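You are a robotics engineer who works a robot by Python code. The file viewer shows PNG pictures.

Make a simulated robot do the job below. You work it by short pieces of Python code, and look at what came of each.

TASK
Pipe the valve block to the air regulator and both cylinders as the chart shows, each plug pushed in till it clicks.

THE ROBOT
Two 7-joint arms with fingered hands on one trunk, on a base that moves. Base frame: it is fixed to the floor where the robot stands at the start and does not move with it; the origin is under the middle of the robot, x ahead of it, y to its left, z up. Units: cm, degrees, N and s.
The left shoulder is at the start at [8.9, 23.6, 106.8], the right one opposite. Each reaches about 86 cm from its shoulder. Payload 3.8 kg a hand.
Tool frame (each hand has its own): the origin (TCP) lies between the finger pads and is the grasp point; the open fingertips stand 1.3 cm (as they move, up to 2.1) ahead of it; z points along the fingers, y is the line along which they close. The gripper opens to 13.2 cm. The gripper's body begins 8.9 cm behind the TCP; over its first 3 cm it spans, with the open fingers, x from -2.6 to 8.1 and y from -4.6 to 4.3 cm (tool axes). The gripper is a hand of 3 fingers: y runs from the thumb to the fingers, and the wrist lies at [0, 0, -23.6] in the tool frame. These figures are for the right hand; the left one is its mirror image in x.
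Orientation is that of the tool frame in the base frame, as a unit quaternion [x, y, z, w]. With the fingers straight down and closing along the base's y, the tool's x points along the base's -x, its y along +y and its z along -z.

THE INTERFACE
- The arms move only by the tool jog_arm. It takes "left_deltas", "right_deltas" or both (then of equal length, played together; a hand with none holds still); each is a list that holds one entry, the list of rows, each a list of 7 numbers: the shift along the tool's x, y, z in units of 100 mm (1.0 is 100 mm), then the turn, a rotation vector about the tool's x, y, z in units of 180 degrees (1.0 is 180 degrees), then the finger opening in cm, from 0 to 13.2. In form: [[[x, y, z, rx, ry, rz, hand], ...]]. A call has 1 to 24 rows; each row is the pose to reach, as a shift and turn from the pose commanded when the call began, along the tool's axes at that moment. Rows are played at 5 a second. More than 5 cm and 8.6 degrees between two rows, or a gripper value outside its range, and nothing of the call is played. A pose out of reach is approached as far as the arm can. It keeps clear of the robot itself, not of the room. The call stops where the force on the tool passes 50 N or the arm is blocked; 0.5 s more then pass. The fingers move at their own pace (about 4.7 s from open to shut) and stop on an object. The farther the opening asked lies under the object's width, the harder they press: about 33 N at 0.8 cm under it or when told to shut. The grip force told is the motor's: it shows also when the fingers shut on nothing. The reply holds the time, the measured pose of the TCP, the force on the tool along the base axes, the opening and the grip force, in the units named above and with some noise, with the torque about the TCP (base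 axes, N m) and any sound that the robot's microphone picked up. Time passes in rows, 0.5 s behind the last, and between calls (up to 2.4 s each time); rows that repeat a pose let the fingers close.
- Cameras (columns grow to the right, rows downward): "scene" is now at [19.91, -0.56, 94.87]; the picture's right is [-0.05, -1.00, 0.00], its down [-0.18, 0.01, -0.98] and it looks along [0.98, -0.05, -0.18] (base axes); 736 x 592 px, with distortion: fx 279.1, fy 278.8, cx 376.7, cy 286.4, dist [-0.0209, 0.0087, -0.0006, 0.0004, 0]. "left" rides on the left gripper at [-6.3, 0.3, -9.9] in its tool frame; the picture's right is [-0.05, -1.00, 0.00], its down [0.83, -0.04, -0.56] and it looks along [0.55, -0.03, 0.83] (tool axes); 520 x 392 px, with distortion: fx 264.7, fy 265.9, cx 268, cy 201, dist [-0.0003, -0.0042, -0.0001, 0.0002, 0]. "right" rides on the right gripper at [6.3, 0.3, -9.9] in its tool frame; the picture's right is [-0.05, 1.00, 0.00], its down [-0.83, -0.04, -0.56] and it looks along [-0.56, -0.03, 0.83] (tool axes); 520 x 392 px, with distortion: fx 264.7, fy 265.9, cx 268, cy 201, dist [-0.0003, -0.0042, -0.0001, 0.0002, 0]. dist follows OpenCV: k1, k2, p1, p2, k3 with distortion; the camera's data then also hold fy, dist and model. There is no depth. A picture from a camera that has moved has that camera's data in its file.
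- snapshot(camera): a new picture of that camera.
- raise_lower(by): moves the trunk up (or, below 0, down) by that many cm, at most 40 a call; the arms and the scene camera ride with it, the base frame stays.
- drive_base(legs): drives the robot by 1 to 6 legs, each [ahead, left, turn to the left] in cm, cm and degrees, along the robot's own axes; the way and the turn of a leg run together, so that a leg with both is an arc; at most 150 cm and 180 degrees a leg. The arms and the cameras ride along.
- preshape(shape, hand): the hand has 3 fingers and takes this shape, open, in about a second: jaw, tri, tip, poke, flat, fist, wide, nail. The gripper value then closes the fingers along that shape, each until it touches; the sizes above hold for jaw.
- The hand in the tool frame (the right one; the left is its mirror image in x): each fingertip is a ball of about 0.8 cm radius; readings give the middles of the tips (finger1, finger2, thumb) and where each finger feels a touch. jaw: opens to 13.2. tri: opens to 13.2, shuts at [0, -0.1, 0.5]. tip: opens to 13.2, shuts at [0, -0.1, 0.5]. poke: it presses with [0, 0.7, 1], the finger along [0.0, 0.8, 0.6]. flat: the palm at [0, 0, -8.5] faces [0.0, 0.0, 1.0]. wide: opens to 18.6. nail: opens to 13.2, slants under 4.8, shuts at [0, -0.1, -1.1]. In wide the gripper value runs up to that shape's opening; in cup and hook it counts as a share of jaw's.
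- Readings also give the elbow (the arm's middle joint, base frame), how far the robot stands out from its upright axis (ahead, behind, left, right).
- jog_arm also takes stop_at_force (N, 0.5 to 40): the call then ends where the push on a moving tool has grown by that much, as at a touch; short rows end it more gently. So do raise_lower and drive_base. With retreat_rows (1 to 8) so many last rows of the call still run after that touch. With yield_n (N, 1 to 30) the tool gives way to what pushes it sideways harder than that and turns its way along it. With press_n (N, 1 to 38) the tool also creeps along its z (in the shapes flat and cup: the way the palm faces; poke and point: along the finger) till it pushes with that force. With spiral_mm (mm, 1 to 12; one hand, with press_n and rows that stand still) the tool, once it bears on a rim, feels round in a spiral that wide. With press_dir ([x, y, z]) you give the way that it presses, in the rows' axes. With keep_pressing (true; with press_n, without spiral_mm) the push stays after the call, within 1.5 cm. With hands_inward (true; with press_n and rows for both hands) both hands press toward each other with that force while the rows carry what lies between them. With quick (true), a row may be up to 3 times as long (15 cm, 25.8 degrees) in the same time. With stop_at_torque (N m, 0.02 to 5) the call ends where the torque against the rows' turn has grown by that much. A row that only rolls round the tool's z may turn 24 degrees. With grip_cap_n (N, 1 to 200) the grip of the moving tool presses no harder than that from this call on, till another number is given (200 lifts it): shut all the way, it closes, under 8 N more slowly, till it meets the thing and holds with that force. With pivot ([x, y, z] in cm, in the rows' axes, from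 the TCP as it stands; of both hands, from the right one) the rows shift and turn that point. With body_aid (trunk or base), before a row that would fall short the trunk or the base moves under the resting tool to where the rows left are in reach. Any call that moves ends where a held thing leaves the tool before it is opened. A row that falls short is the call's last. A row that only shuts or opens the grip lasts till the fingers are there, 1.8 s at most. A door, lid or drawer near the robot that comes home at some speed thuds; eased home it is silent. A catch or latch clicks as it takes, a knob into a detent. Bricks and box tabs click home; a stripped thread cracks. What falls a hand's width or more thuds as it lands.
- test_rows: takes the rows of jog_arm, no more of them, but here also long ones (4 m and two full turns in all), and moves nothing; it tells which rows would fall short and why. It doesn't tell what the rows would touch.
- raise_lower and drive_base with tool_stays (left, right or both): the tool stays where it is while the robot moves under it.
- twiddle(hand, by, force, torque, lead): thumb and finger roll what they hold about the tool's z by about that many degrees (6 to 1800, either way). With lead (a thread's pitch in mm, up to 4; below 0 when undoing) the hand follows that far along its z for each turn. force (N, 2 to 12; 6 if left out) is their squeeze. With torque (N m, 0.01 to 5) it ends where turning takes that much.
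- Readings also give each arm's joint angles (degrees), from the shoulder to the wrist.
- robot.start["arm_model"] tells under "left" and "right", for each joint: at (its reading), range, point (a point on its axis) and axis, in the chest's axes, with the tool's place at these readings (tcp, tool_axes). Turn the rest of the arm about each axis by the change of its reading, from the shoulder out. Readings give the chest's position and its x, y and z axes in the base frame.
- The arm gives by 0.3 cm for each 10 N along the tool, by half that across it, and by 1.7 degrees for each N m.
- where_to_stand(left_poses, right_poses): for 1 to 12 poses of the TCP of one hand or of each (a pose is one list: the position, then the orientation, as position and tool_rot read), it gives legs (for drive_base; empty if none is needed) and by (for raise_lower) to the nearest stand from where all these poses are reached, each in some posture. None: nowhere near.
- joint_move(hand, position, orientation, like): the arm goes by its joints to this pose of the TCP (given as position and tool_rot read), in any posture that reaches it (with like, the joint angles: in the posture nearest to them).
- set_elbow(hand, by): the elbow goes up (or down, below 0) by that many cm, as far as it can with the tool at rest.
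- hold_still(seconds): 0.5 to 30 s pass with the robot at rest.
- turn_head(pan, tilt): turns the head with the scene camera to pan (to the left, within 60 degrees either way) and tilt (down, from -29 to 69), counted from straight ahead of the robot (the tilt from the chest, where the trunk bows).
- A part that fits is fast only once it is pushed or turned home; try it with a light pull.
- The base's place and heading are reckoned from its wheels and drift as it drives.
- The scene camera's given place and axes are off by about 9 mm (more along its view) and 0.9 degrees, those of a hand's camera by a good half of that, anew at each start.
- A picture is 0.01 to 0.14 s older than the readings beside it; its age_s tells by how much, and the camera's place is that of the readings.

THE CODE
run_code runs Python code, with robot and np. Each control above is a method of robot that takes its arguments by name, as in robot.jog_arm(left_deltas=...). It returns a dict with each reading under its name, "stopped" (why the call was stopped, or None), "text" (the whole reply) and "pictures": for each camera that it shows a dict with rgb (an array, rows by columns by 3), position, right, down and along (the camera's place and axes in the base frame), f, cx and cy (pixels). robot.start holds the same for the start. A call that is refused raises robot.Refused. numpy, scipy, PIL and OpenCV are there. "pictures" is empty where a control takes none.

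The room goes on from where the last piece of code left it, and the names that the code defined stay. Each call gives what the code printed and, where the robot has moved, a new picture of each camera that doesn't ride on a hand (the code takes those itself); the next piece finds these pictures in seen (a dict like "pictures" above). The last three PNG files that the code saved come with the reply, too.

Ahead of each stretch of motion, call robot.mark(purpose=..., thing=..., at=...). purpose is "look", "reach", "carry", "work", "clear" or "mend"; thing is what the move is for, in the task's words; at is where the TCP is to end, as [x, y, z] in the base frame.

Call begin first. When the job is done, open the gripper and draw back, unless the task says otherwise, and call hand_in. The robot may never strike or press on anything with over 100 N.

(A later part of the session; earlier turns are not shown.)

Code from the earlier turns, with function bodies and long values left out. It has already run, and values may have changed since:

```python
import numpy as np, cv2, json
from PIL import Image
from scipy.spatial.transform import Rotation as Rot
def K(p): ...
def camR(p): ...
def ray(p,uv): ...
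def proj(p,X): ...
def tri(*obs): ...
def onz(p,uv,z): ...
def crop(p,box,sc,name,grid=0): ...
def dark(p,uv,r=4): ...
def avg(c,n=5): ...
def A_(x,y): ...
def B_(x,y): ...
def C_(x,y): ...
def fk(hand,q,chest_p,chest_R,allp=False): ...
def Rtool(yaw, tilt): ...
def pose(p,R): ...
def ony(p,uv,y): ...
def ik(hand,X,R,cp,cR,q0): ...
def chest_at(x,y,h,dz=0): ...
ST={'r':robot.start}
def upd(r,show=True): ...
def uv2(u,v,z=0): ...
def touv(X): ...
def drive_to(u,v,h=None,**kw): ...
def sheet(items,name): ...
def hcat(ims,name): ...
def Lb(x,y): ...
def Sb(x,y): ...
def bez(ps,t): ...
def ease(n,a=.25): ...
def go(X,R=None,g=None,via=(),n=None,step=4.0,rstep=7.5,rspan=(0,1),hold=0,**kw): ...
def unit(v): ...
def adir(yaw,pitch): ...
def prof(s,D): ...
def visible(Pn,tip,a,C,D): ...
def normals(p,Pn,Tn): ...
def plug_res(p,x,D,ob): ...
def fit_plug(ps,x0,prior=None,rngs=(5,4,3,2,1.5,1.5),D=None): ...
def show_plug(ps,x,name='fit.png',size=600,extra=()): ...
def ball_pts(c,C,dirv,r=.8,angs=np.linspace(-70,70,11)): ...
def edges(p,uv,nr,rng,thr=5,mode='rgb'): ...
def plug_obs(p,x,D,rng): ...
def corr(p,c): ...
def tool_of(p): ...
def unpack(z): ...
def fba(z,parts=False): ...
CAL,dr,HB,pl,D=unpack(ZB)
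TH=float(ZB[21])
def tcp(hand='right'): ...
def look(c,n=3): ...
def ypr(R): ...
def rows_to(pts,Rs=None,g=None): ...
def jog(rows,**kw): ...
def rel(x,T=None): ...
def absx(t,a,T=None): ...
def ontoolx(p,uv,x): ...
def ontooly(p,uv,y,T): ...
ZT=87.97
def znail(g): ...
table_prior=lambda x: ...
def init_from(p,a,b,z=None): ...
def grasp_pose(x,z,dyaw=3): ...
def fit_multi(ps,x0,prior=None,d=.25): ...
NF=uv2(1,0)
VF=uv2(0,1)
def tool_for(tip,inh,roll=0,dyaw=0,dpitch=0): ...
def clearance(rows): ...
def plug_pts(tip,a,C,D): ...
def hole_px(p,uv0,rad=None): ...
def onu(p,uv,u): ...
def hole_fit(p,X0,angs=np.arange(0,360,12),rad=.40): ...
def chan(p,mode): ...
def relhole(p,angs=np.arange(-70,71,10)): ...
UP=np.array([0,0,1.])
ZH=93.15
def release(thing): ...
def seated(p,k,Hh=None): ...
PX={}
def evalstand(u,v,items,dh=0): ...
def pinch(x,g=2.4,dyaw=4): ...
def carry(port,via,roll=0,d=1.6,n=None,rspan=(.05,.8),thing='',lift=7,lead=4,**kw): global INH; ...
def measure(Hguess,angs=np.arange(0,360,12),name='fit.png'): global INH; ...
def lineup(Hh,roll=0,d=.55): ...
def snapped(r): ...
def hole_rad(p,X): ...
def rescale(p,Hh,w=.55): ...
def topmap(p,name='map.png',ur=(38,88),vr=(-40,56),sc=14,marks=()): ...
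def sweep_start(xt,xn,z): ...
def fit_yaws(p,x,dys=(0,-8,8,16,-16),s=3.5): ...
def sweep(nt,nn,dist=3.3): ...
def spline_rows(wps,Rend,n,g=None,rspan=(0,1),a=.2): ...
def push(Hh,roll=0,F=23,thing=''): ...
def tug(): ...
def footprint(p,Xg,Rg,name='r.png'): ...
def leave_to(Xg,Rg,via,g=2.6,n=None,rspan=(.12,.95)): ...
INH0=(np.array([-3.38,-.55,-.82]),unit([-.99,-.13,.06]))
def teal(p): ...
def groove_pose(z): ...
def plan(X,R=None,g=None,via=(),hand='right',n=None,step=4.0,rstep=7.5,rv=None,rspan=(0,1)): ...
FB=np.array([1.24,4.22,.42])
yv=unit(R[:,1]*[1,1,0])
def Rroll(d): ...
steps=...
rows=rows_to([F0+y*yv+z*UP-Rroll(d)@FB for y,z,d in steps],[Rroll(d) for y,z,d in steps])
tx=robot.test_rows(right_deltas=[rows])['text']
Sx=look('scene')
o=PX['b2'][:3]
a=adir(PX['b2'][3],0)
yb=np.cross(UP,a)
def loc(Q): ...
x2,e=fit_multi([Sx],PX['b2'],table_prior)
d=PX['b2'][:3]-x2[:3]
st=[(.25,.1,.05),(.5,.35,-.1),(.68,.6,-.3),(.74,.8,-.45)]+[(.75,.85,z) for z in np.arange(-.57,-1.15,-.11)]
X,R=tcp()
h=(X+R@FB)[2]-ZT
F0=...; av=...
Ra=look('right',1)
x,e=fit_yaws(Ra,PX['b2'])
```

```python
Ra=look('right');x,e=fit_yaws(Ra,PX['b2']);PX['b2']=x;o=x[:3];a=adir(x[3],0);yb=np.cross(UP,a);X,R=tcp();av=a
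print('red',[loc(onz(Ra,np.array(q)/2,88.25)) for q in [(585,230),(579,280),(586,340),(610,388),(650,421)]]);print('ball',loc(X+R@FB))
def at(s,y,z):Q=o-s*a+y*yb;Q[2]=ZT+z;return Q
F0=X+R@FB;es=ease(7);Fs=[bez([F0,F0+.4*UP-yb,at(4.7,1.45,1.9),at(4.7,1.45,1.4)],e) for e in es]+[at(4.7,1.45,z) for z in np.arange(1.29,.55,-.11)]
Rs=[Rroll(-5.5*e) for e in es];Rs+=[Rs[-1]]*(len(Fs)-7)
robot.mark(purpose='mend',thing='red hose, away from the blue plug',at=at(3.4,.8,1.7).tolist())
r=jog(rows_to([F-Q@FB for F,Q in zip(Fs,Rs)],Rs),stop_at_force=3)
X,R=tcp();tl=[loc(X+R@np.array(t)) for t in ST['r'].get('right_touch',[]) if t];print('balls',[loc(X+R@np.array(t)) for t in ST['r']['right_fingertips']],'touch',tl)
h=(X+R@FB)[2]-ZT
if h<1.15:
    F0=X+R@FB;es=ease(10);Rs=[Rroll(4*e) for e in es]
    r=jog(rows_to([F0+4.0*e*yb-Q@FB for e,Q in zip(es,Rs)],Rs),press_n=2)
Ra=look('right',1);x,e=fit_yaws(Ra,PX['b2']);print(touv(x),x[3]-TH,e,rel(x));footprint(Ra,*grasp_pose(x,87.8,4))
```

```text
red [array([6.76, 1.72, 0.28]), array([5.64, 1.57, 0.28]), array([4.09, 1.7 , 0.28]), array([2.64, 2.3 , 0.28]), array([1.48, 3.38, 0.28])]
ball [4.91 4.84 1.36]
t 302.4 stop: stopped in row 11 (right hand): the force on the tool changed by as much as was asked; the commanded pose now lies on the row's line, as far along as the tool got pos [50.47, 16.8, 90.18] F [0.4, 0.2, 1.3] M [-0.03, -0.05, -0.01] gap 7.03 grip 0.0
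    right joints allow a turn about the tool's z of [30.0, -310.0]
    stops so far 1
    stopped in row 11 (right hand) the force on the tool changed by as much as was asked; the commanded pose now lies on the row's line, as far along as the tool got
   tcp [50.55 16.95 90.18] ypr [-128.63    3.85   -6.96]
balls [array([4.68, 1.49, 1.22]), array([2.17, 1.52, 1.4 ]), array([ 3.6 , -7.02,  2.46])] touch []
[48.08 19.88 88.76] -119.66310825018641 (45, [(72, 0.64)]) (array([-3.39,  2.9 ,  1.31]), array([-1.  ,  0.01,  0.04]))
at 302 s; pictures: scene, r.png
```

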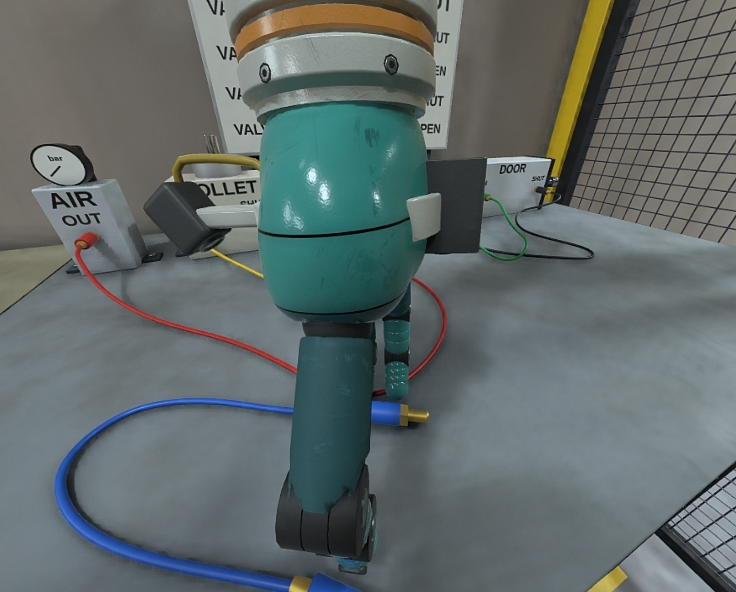

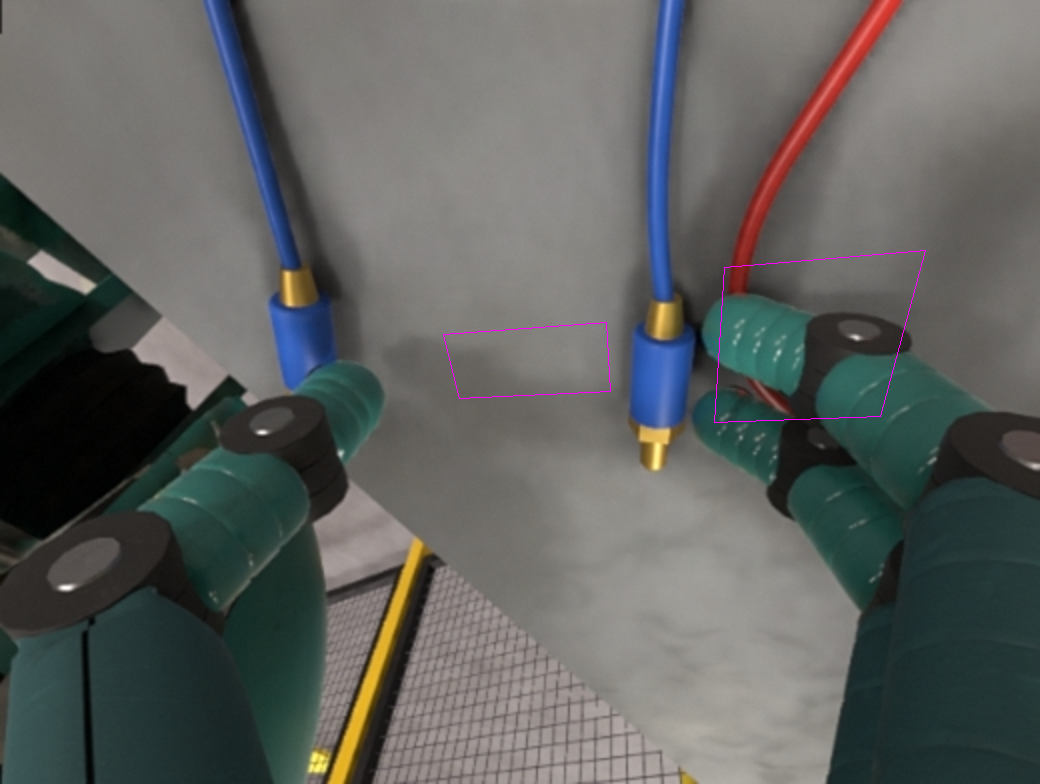

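```python
X,R=tcp();F0=X+R@FB;es=ease(10);Rs=[R,R]+[Rroll(4*e) for e in es]
Fs=[F0-.2*yb-.1*UP,F0-.25*yb-.18*UP]+[F0+(4.0*e-.25)*yb-.2*UP for e in es]
r=jog(rows_to([F-Q@FB for F,Q in zip(Fs,Rs)],Rs),press_n=2)
X,R=tcp();print('balls',[loc(X+R@np.array(t)) for t in ST['r']['right_fingertips']])
Ra=look('right',1);x,e=fit_yaws(Ra,PX['b2']);print(touv(x),x[3]-TH,e,rel(x));footprint(Ra,*grasp_pose(x,87.8,4))
```

```text
t 305.0 stop: None pos [53.44, 14.68, 89.89] F [-2.3, 0.5, 3.4] M [-0.02, -0.1, 0.01] gap 7.04 grip 0.2
    right joints allow a turn about the tool's z of [30.0, -300.0]
    stops so far 1
   tcp [53.56 14.68 89.88] ypr [-128.66    3.64   -3.3 ]
balls [array([4.82, 5.56, 1.2 ]), array([2.26, 5.35, 1.36]), array([ 3.65, -3.24,  1.88])]
[48.17 19.85 88.74] -119.48371197012588 (49, [(72, 0.58)]) (array([-3.5 , -0.88,  1.42]), array([-1.  ,  0.01,  0.04]))
at 305 s; pictures: scene, r.png
```

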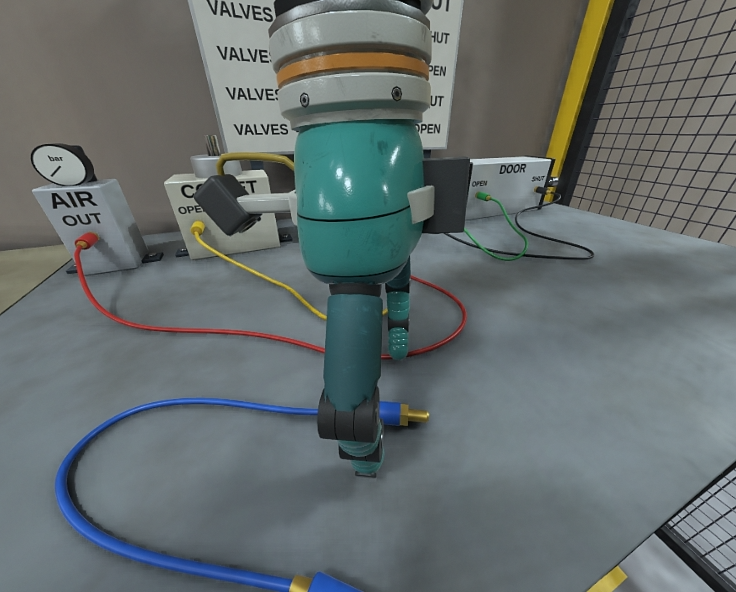

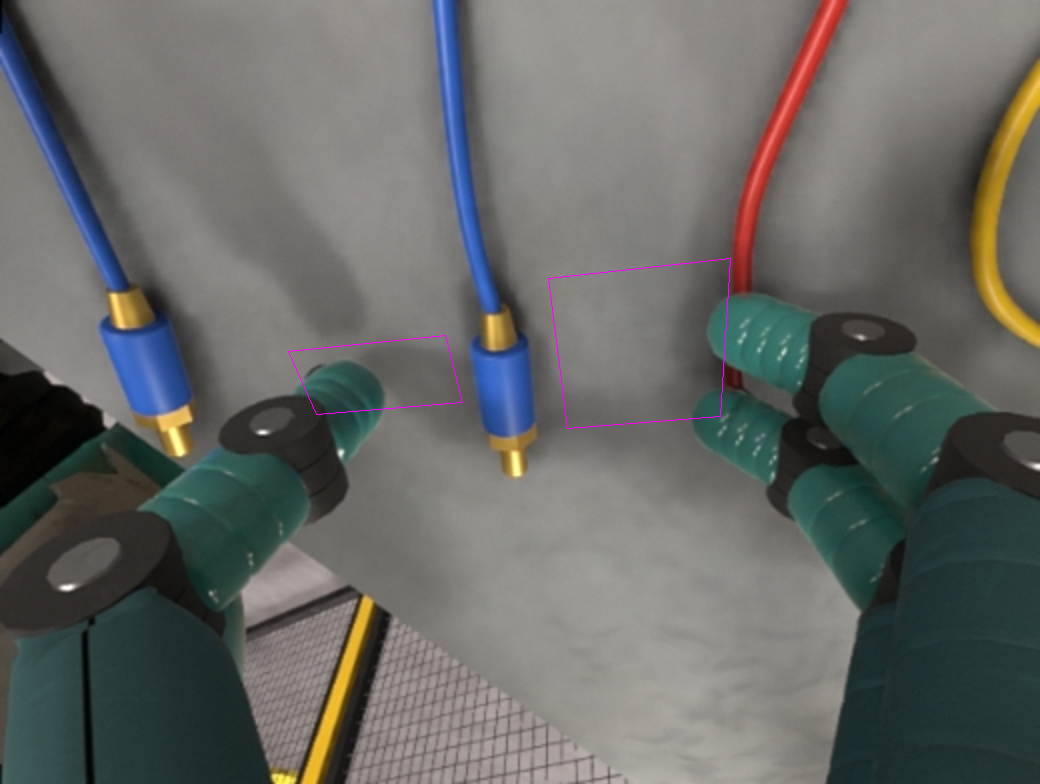

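```python
PX['b2']=x;Xg,Rg=grasp_pose(x,88.9);X,R=tcp()
robot.mark(purpose='reach',thing='blue hose plug',at=grasp_pose(x,87.8)[0].tolist())
rows=rows_to([X+.4*UP],g=7.0)+plan(Xg,Rg,2.5,via=[np.r_[X[:2],X[2]+.6],np.r_[Xg[:2],X[2]+.6],np.r_[Xg[:2],X[2]+.3]],n=14)[3:]
r=jog(rows);print(r['right_fingertips'])
Ra=look('right',2);x,e=fit_yaws(Ra,PX['b2']);print(touv(x),x[3]-TH,e,rel(x));footprint(Ra,*grasp_pose(x,87.8,4))
```

```text
t 307.5 stop: None pos [52.49, 15.09, 88.87] F [-0.2, -0.2, 0.2] M [-0.02, 0.0, 0.03] gap 2.47 grip 0.1
    right joints allow a turn about the tool's z of [30.0, -310.0]
    stops so far 1
   tcp [52.75 15.12 88.93] ypr [-124.93    4.16    0.19]
[[1.19, 2.04, -1.04], [-1.16, 2.01, -1.09], [0.01, -2.15, -1.27]]
[48.16 19.91 88.79] -119.59783116039944 (46, [(70, 0.59)]) (array([-3.34, -0.3 ,  0.39]), array([-1.  , -0.06,  0.05]))
at 308 s; pictures: scene, r.png
```

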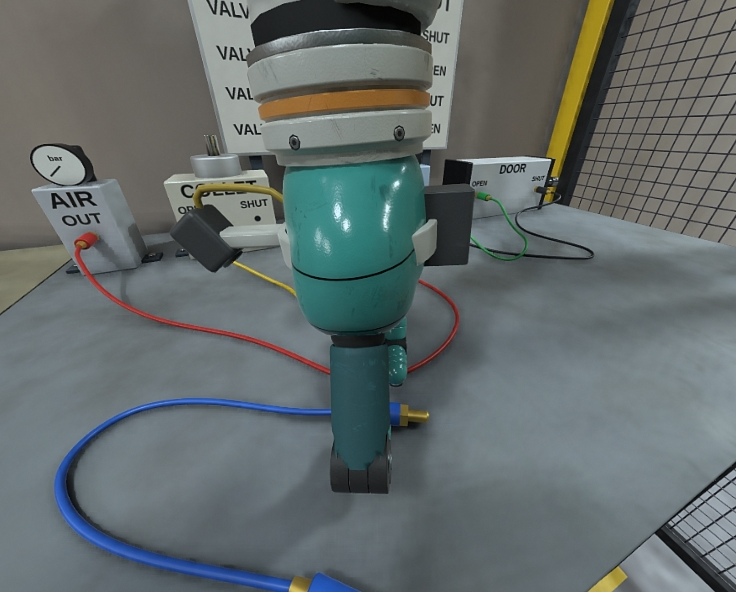

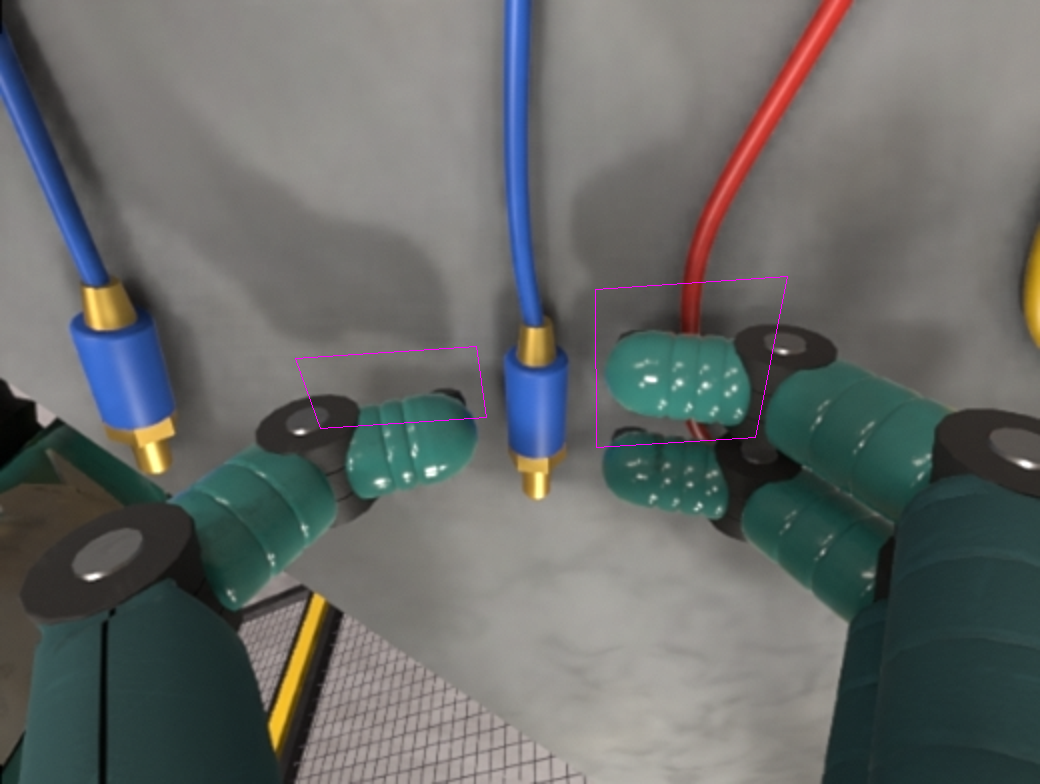

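```python
Xg,Rg=grasp_pose(x,88.2,4);Xg=Xg-.12*Rg[:,1]*[1,1,0]
r=jog(plan(Xg,Rg,2.0,n=3)+rows_to([[Xg[0],Xg[1],z] for z in np.arange(88.1,87.2,-.1)],Rg,2.0),stop_at_force=3)
print(r['right_fingertips'])
if tcp()[0][2]<87.98:
    r=jog([[0,0,0,0,0,0,0.0]]*2,grip_cap_n=8,press_n=3);print(r['right_fingertips'])
p=look('right');xx,e=fit_multi([p],absx([-3.45,-.42,-.82],[-1,-.08,.04]),None,d=.12);print('pinched',rel(xx),e)
Image.fromarray(p['rgb']).resize((1040,784),Image.BICUBIC).save('r.png')
```

```text
t 310.0 stop: stopped in row 10 (right hand): the force on the tool changed by as much as was asked; the commanded pose now lies on the row's line, as far along as the tool got pos [52.58, 15.15, 87.68] F [0.1, 1.3, 1.7] M [0.02, -0.03, 0.0] gap 2.0 grip 0.0
    right_touch [[1.5, 1.29, -0.31], None, None]
    right joints allow a turn about the tool's z of [30.0, -310.0]
    stops so far 1
    stopped in row 10 (right hand) the force on the tool changed by as much as was asked; the commanded pose now lies on the row's line, as far along as the tool got
   tcp [52.66 15.18 87.76] ypr [-124.51    3.69    0.16]
[[1.21, 1.74, -1.15], [-1.21, 1.78, -1.12], [-0.01, -1.86, -1.19]]
t 311.9 stop: None pos [52.56, 15.3, 87.68] F [1.2, -0.4, 3.5] M [0.03, -0.01, -0.02] gap 0.85 grip 7.9
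    left_mean force [-0.15, -0.22, -0.32]
    right_mean force [0.36, -0.45, 2.56]
    right_touch [[1.1, 0.68, -0.91], [-1.19, 0.44, -1.16], [-0.11, -0.73, -1.17]]
    right joints allow a turn about the tool's z of [30.0, -310.0]
    stops so far 1
   tcp [52.56 15.31 87.61] ypr [-124.44    3.66    0.07]
[[1.22, 1.04, -1.21], [-1.28, 1.09, -1.06], [0.06, -1.31, -1.17]]
pinched (array([-3.44, -0.41, -0.95]), array([-0.99, -0.11,  0.05])) (34, [(50, 0.69)])
at 312 s; pictures: scene, r.png
```

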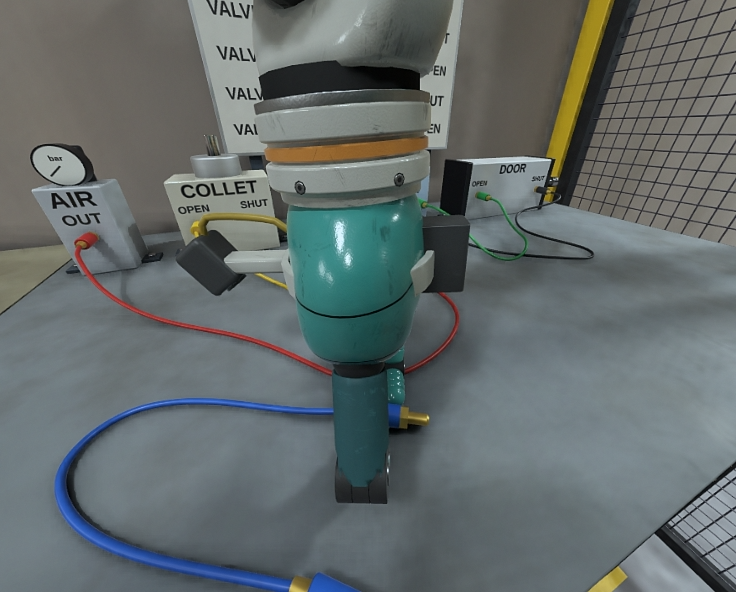

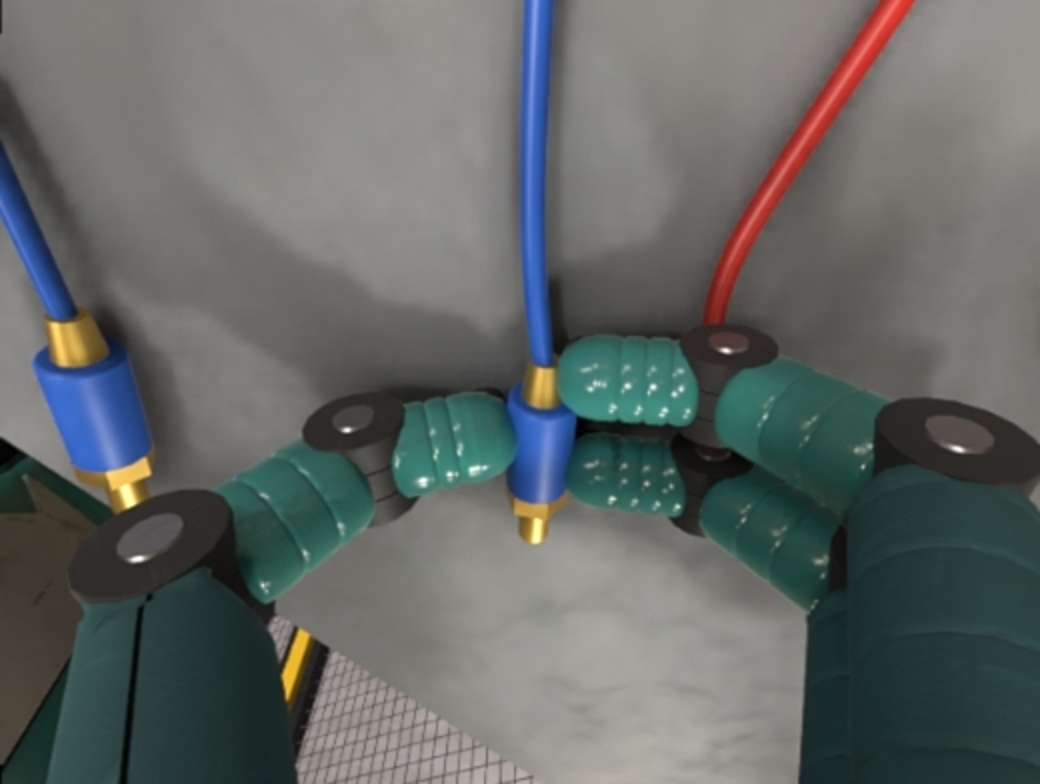

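```python
Xp,Rp=tool_for(HB['1']-1.3*NF+.2*UP,INH0,-22);X,R=tcp();c=touv(X)
rows=spline_rows([uv2(c[0]+.6,c[1]-.3,91),uv2(57,16,96.5),uv2(68,8.5,98),uv2(73.5,13,96.3),uv2(76,16.3,93.6),Xp],Rp,24,0.0,rspan=(.1,.97),a=.17)
tx=robot.test_rows(right_deltas=[rows])['text'];c=clearance(rows);print(tx,c[:,3:].min(0));assert 'every row' in tx and c[:,3].min()>1.2
robot.mark(purpose='carry',thing='blue hose plug to VALVES 1',at=Xp.tolist())
r=jog(rows,grip_cap_n=13);INH=INH0;print(r['right_joint angles'])
p,x,Hh=measure(HB['1']);Hh=rescale(p,Hh)
```

```text
every row is in reach
right fingertips at the last pose, as now bent (base frame): [[78.7, 6.2, 92.9], [81.1, 6.1, 92.8], [79.9, 3.9, 93.8]] [2.1  0.07]
t 317.2 stop: None pos [79.9, 4.63, 92.13] F [-0.3, 0.5, -0.5] M [0.01, 0.01, -0.05] gap 0.69 grip 12.8
    right_touch [[1.12, 0.52, -1.14], [-1.14, 0.52, -1.03], [-0.15, -0.71, -1.13]]
    right joints allow a turn about the tool's z of [210.0, -130.0]
    stops so far 1
   tcp [80.19  4.86 92.1 ] ypr [ -0.38  -0.11 -21.83]
[99.0, 47.5, -91.5, 77.2, 87.2, -92.2, -36.5]
tip [81.91 17.1  93.08] yaw,pitch [ 0.2 -1.8] (35, [(42, 0.38)]) (array([-3.36, -0.44, -0.89]), array([-0.99, -0.12,  0.08])) 
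hole [83.06 16.96 93.15] 0.09 d [ 1.15 -0.14  0.07]
k 1.0078 hole [83.11 16.95 93.12] d [ 1.2  -0.15  0.04]
at 317 s; pictures: scene, fit.png
```

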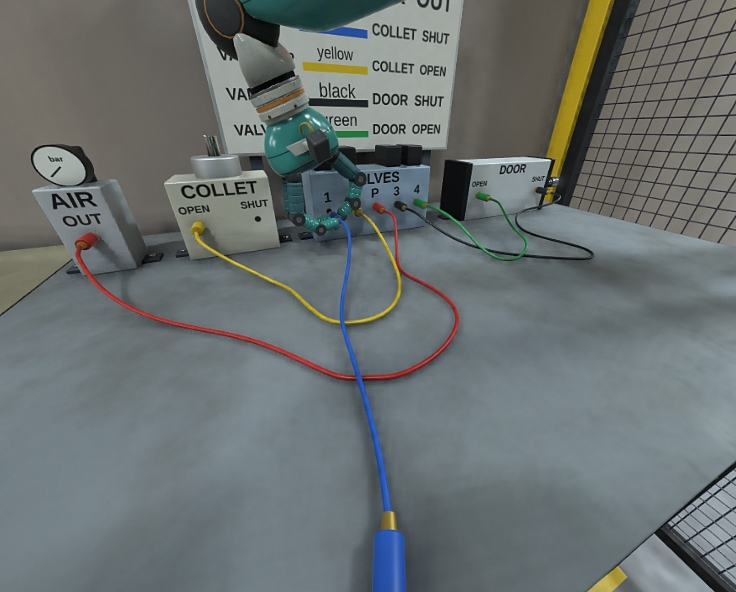

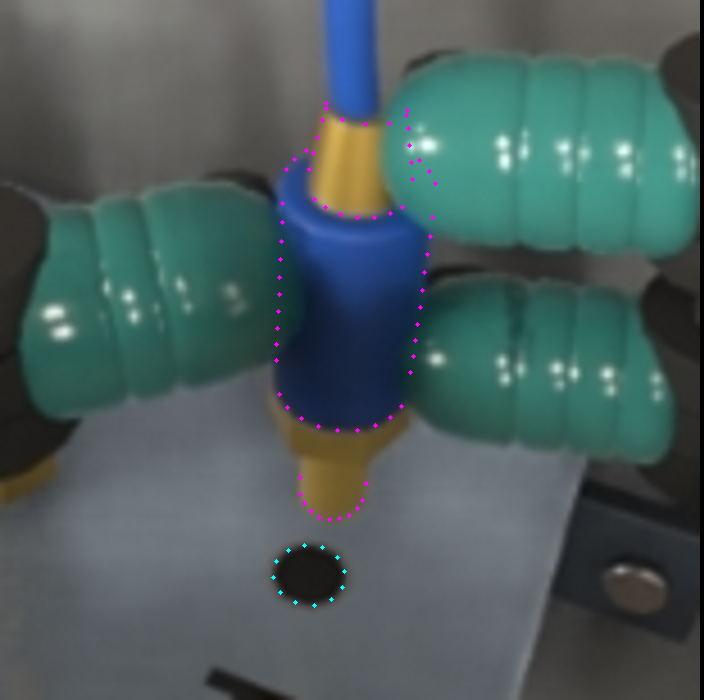

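```python
r=push(Hh,-22,thing='blue hose plug into VALVES 1')
if snapped(r):print('holds',tug())
```

```text
t 321.9 stop: stopped in row 20 (right hand): the force on the tool changed by as much as was asked; the commanded pose now lies on the row's line, as far along as the tool got pos [82.72, 4.2, 92.12] F [-7.5, 0.9, 0.8] M [-0.01, -0.05, 0.06] gap 0.73 grip 13.0
    right_touch [[0.75, 0.67, -1.08], [-1.07, 0.51, -1.02], [-0.09, -0.72, -1.08]]
    right joints allow a turn about the tool's z of [210.0, -130.0]
    heard snap
    stops so far 1
    stopped in row 20 (right hand) the force on the tool changed by as much as was asked; the commanded pose now lies on the row's line, as far along as the tool got
   tcp [82.86  4.36 92.15] ypr [  0.07   1.58 -22.04]
tip rel hole [1.49 0.08 0.11] F [-7.55 -0.22  0.8 ] [[1.2, 1.13, -1.08], [-1.24, 0.97, -1.08], [0.06, -1.31, -1.17]]
t 323.6 stop: stopped in row 6 (right hand): the force on the tool changed by as much as was asked; the commanded pose now lies on the row's line, as far along as the tool got pos [82.63, 4.3, 92.19] F [1.0, -0.1, 0.5] M [0.0, 0.01, 0.01] gap 0.64 grip 13.7
    right_touch [[0.95, 0.58, -0.87], [-1.09, 0.49, -0.95], [-0.08, -0.76, -0.93]]
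    right joints allow a turn about the tool's z of [210.0, -130.0]
    stops so far 1
    stopped in row 6 (right hand) the force on the tool changed by as much as was asked; the commanded pose now lies on the row's line, as far along as the tool got
   tcp [82.84  4.35 92.14] ypr [ -0.22   1.63 -22.01]
tug moved [-0.02 -0.01 -0.02] F [1.   0.05 0.5 ]
holds True
at 324 s; pictures: scene, b.png
```

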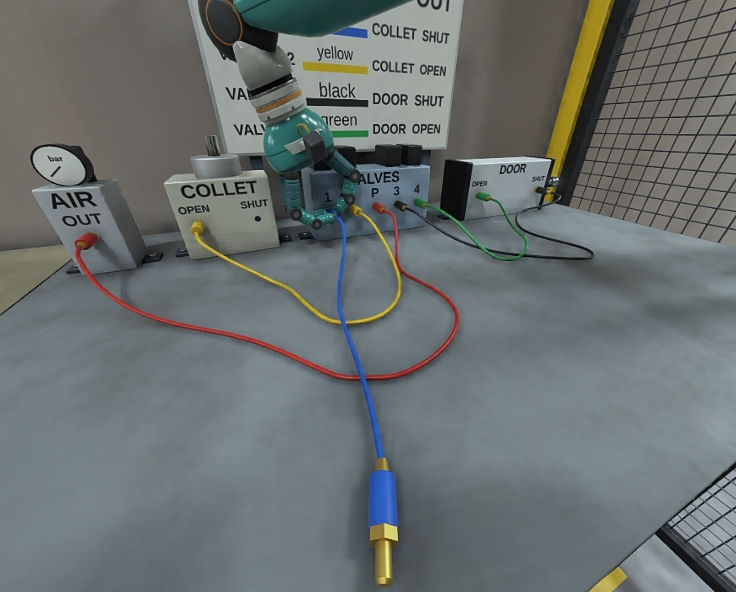

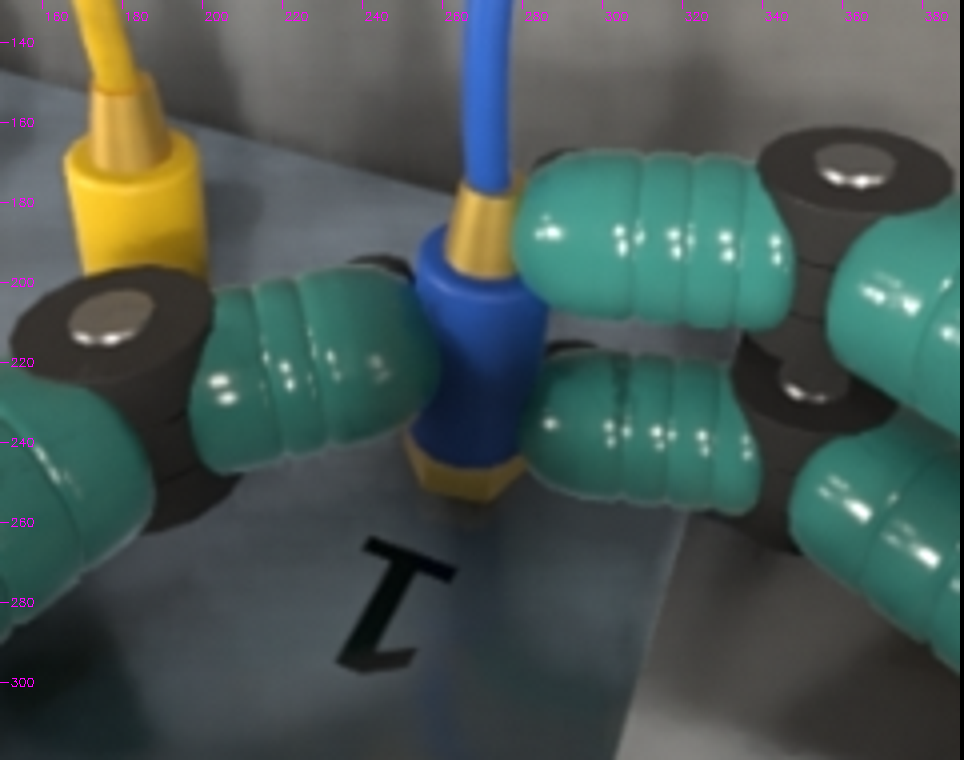

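```python
release('blue hose plug in VALVES 1');seated(look('right'),'1',Hh)
HP=np.array([[sx*(2.05 if sy>0 else 1.1),sy*y,z] for sx in(1,-1) for sy in(1,-1) for y,z in[(1.3,-.3),(4.9,-.8),(6.9,-4.6)]])
Sx=look('scene');x,e=fit_multi([Sx],init_from(Sx,(384,584),(381,458)),table_prior);print(touv(x),x[3]-TH,e);PX['b1']=x
Xg,Rg=grasp_pose(x,90.5,4);X,R=tcp()
rows=plan(Xg,Rg,2.6,via=[X-6*R[:,2]-1.5*NF,uv2(68,19,100),Xg+[0,0,7]+3*NF],rspan=(.09,1),rstep=8.5,step=4.4)
c=clearance(rows);tx=robot.test_rows(right_deltas=[rows])['text'];print(len(rows),c[:8].T,tx)
assert 'every row' in tx and c[2:,3].min()>.6
robot.mark(purpose='reach',thing='second blue hose plug',at=Xg.tolist())
r=jog(rows);print(r['right_joint angles'])
Ra=look('right');x,e=fit_multi([Ra],PX['b1'],table_prior);print(touv(x),e,rel(x));show_plug([Ra],x)
footprint(Ra,*grasp_pose(x,87.8,4))
```

```text
t 324.7 stop: None pos [82.63, 4.17, 92.25] F [0.2, 0.5, -0.4] M [0.01, 0.01, 0.0] gap 2.54 grip 0.0
    left_mean force [0.16, 0.21, -0.09]
    right_mean force [0.59, 0.47, 0.23]
    right joints allow a turn about the tool's z of [210.0, -130.0]
    stops so far 1
   tcp [82.69  4.3  92.05] ypr [ -0.58   1.62 -21.92]
1 tip-hole [ 1.41 -0.05 -0.07] [0.78 1.34] (37, [(57, 0.58)])
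[42.39 25.74 88.7 ] 156.72362202299374 (28, [(57, 0.79)])
24 [[81.06 80.74 80.02 78.73 76.99 75.13 73.2  71.24]
 [16.61 16.85 17.22 17.67 18.12 18.52 18.91 19.3 ]
 [92.27 92.9  93.86 94.95 95.88 96.56 97.04 97.37]
 [ 0.24  0.56  1.27  2.61  3.63  4.72  5.94  7.27]
 [ 3.15  3.79  4.74  5.85  6.89  7.6   8.13  8.53]] every row is in reach
right fingertips at the last pose, as now bent (base frame): [[48.6, 14.6, 91.4], [46.5, 15.8, 91.6], [49.6, 19.1, 91.6]]
t 329.9 stop: None pos [48.52, 17.1, 90.49] F [0.2, 0.1, -0.6] M [0.0, 0.01, 0.02] gap 2.58 grip 0.0
    right joints allow a turn about the tool's z of [300.0, -40.0]
    stops so far 1
   tcp [48.38 17.09 90.54] ypr [152.22   3.98  -0.36]
[93.2, 55.1, -84.8, 143.6, 84.3, -75.7, -130.8]
[42.13 25.8  88.8 ] (49, [(72, 0.59)]) (array([-3.44, -0.57,  1.99]), array([-1.  , -0.08,  0.05]))
at 330 s; pictures: scene, fit.png, r.png
```

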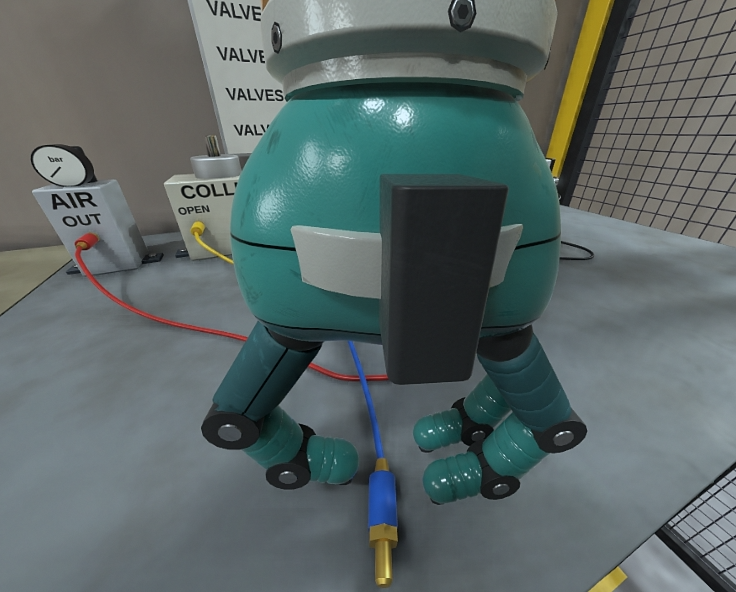

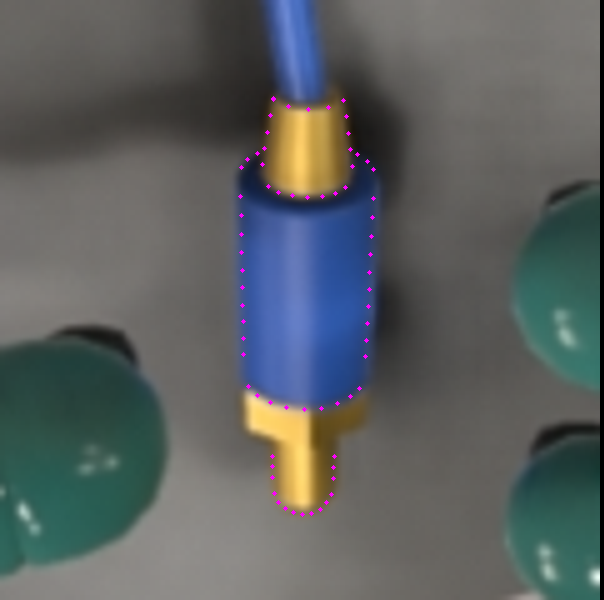

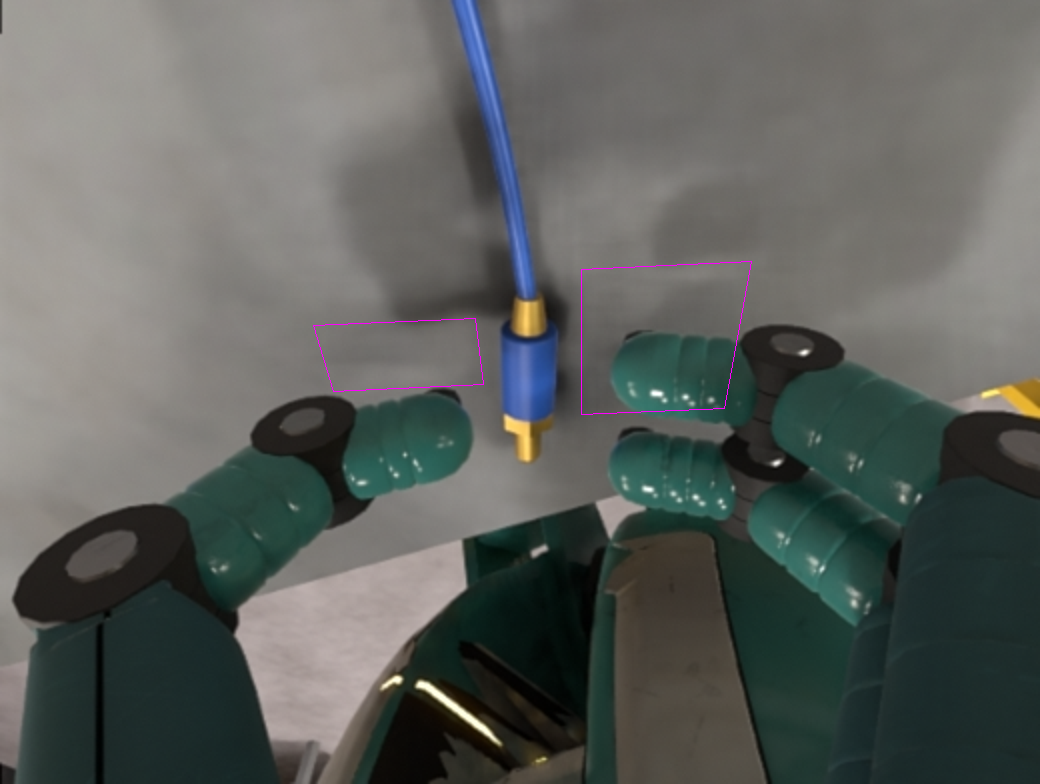

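```python
pinch(x)
Xp,Rp=tool_for(HB['cshut']-1.4*NF+.2*UP,INH0,12);X,R=tcp();c=touv(X)
rows=spline_rows([uv2(c[0]+1.5,c[1],91),uv2(54,27.5,96),uv2(65,31,98),uv2(72,29.5,96.3),uv2(75.8,28,93.7),Xp],Rp,24,0.0,rspan=(.08,1),a=.15)
tx=robot.test_rows(right_deltas=[rows])['text'];c=clearance(rows);print(tx,c[:,3:].min(0),np.linalg.norm(np.diff(np.array(rows)[:,3:6],axis=0),axis=1).max()*180);assert 'every row' in tx and c[:,3].min()>1.2
robot.mark(purpose='carry',thing='blue hose plug to COLLET SHUT',at=Xp.tolist())
r=jog(rows,grip_cap_n=13);INH=INH0;print(r['right_joint angles'])
p,x,Hh=measure(HB['cshut']);Hh=rescale(p,Hh)
```

```text
t 332.5 stop: stopped in row 11 (right hand): the force on the tool changed by as much as was asked; the commanded pose now lies on the row's line, as far along as the tool got pos [48.44, 17.32, 87.74] F [-0.5, -1.3, 1.6] M [-0.06, 0.0, 0.0] gap 2.65 grip 0.0
    right_touch [[1.6, 1.61, -0.31], None, None]
    right joints allow a turn about the tool's z of [310.0, -40.0]
    stops so far 1
    stopped in row 11 (right hand) the force on the tool changed by as much as was asked; the commanded pose now lies on the row's line, as far along as the tool got
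   tcp [48.33 17.39 87.72] ypr [152.19   3.92   0.22]
t 334.7 stop: None pos [48.49, 17.38, 87.72] F [0.5, -1.1, 3.5] M [-0.04, -0.04, 0.01] gap 0.92 grip 7.2
    left_mean force [0.34, -0.22, 0.2]
    right_mean force [0.04, -0.72, 2.85]
    right_touch [[1.01, 0.73, -0.93], [-1.15, 0.41, -1.16], [-0.1, -0.73, -1.15]]
    right joints allow a turn about the tool's z of [310.0, -40.0]
    stops so far 1
   tcp [48.31 17.55 87.65] ypr [152.34   3.92   0.13]
[[1.21, 1.08, -1.18], [-1.14, 1.11, -1.15], [0.01, -1.45, -1.31]]
pinched (array([-3.2 , -0.51, -1.02]), array([-0.99, -0.12,  0.07])) (34, [(51, 0.68)])
every row is in reach
right fingertips at the last pose, as now bent (base frame): [[80.2, 16.5, 93.6], [82.6, 16.4, 93.7], [81.3, 13.9, 93.2]] [3.1  0.11] 8.179094483887376
t 339.8 stop: None pos [81.54, 15.42, 92.13] F [-0.8, 0.2, -0.2] M [-0.01, -0.01, 0.0] gap 0.66 grip 12.7
    right_touch [[0.87, 0.55, -1.11], [-1.15, 0.52, -1.03], [-0.12, -0.8, -1.04]]
    right joints allow a turn about the tool's z of [240.0, -130.0]
    stops so far 1
   tcp [81.65 15.55 92.23] ypr [-2.13  5.14 11.77]
[94.7, 52.4, -84.0, 81.5, 99.4, -66.7, -37.8]
tip [81.76 27.16 93.22] yaw,pitch [-0.23  0.48] (34, [(48, 0.63)]) (array([-3.34, -0.54, -0.82]), array([-0.99, -0.13,  0.06])) 
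hole [82.98 27.46 93.15] 0.08 d [ 1.22  0.3  -0.07]
k 0.9873 hole [82.9  27.44 93.21] d [ 1.14  0.28 -0.01]
at 340 s; pictures: scene, fit.png
```

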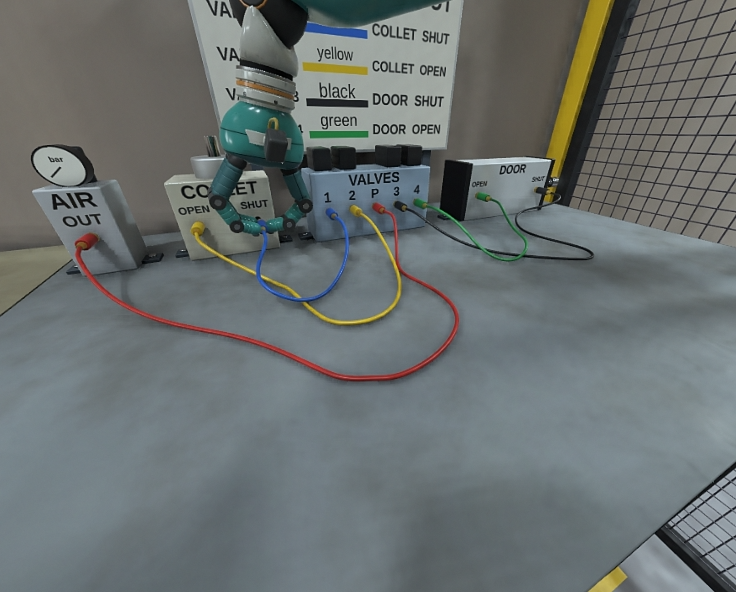

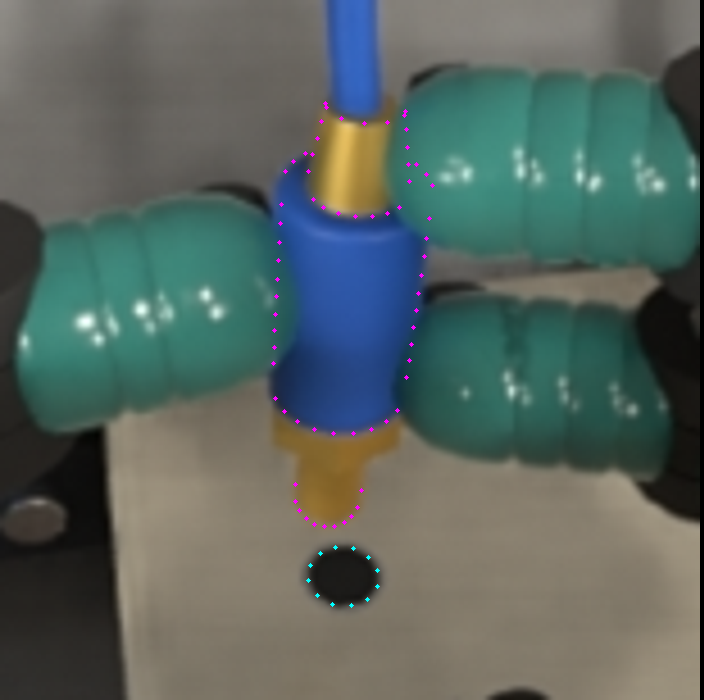

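```python
r=push(Hh-.04*VF,12,thing='blue hose plug into COLLET SHUT')
if snapped(r):print('holds',tug())
```

```text
t 344.6 stop: stopped in row 21 (right hand): the force on the tool changed by as much as was asked; the commanded pose now lies on the row's line, as far along as the tool got pos [84.4, 15.44, 92.11] F [-8.0, 0.0, 1.1] M [-0.01, -0.11, -0.03] gap 0.66 grip 13.0
    right_touch [[0.8, 0.72, -1.05], [-1.07, 0.46, -0.93], [-0.08, -0.7, -1.02]]
    right joints allow a turn about the tool's z of [220.0, -120.0]
    heard snap
    stops so far 1
    stopped in row 21 (right hand) the force on the tool changed by as much as was asked; the commanded pose now lies on the row's line, as far along as the tool got
   tcp [84.49 15.5  92.25] ypr [-1.55  4.27 11.81]
tip rel hole [ 1.7   0.17 -0.01] F [-7.91 -1.19  1.1 ] [[1.25, 1.19, -1.12], [-1.23, 0.88, -1.17], [-0.02, -1.3, -1.26]]
t 346.3 stop: stopped in row 6 (right hand): the force on the tool changed by as much as was asked; the commanded pose now lies on the row's line, as far along as the tool got pos [84.18, 15.47, 92.35] F [1.5, -0.6, -0.2] M [0.02, -0.01, -0.01] gap 0.47 grip 13.1
    right_touch [[0.88, 0.47, -0.83], [-0.92, 0.45, -0.68], [-0.09, -0.84, -0.96]]
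    right joints allow a turn about the tool's z of [220.0, -120.0]
    stops so far 1
    stopped in row 6 (right hand) the force on the tool changed by as much as was asked; the commanded pose now lies on the row's line, as far along as the tool got
   tcp [84.36 15.58 92.25] ypr [-1.74  4.47 12.03]
tug moved [-0.14  0.05 -0.01] F [ 1.57 -0.37 -0.2 ]
holds True
at 346 s; pictures: scene, b.png
```

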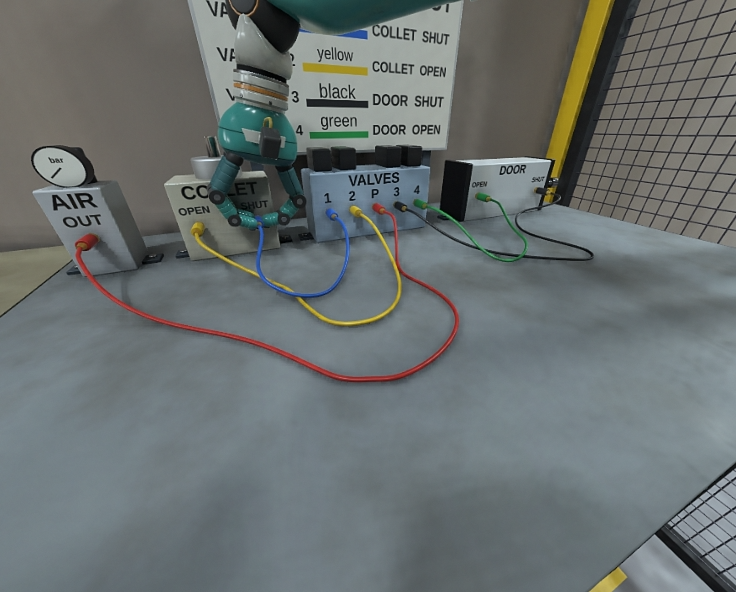

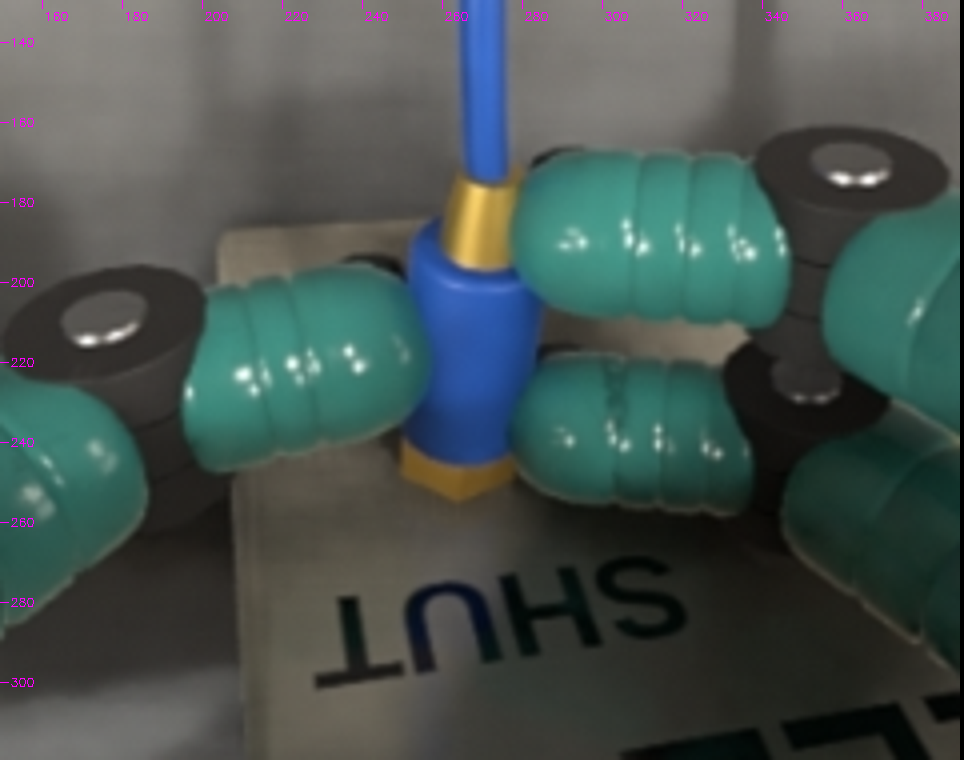

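```python
release('blue hose plug in COLLET SHUT');seated(look('right'),'cshut',Hh)
Xe=uv2(57,8,114);robot.mark(purpose='clear',thing='the piped valve block',at=Xe.tolist())
rows=leave_to(Xe,Rtool(TH,5),[uv2(72,24,105)],g=13.2,n=20)
for w in rows[:4]:w[6]=2.6
r=jog(rows)
Ra=look('right');Sx=look('scene')
Image.fromarray(Ra['rgb']).rotate(180).resize((1300,980),Image.BICUBIC).save('r.png')
sheet([(Sx,(20,0,620,400),3)],'a.png')
for k in HB:
    x,e=fit_plug([Sx],np.r_[HB[k]+1.55*NF,TH,0],lambda x:[(x[3]-TH)*2,x[4]*2,(x[2]-ZH)*20],rngs=(2,2,1.5));print(k,touv(x[:3]-HB[k]),e)
```

```text
t 347.4 stop: None pos [84.23, 15.46, 92.21] F [-0.7, -0.4, 0.8] M [0.0, 0.0, 0.0] gap 2.52 grip 0.1
    left_mean force [0.15, -0.02, -0.14]
    right_mean force [0.61, -0.17, 0.24]
    right joints allow a turn about the tool's z of [220.0, -120.0]
    stops so far 1
   tcp [84.3  15.56 92.27] ypr [-1.79  4.45 11.97]
cshut tip-hole [ 1.61  0.04 -0.05] [-0.71  0.28] (32, [(57, 0.72)])
20 clear [[ 0.29  0.45  0.84  1.59  2.8   4.36  6.03]
 [ 4.23  4.98  6.19  7.78  9.71 11.64 13.39]] every row is in reach
t 351.8 stop: None pos [57.27, -0.58, 113.99] F [-0.6, -0.2, 0.9] M [-0.02, -0.03, -0.02] gap 13.15 grip 0.0
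    right joints allow a turn about the tool's z of [190.0, -150.0]
    stops so far 1
   tcp [ 57.35  -0.53 113.96] ypr [-8.56  5.07  0.31]
air [ 1.42 -0.12  0.02] [(64, 0.78)]
copen [ 1.45 -0.09  0.03] [(57, 1.02)]
cshut [ 1.43 -0.01  0.02] [(55, 0.89)]
1 [1.51 0.05 0.01] [(54, 0.79)]
2 [1.5  0.04 0.02] [(60, 0.81)]
P [1.42 0.03 0.02] [(64, 0.58)]
3 [1.38 0.08 0.02] [(66, 0.59)]
4 [1.53 0.05 0.02] [(49, 0.91)]
dopen [1.53 0.23 0.02] [(62, 0.68)]
dshut [1.38 0.27 0.02] [(53, 0.51)]
at 352 s; pictures: scene, r.png, a.png
```

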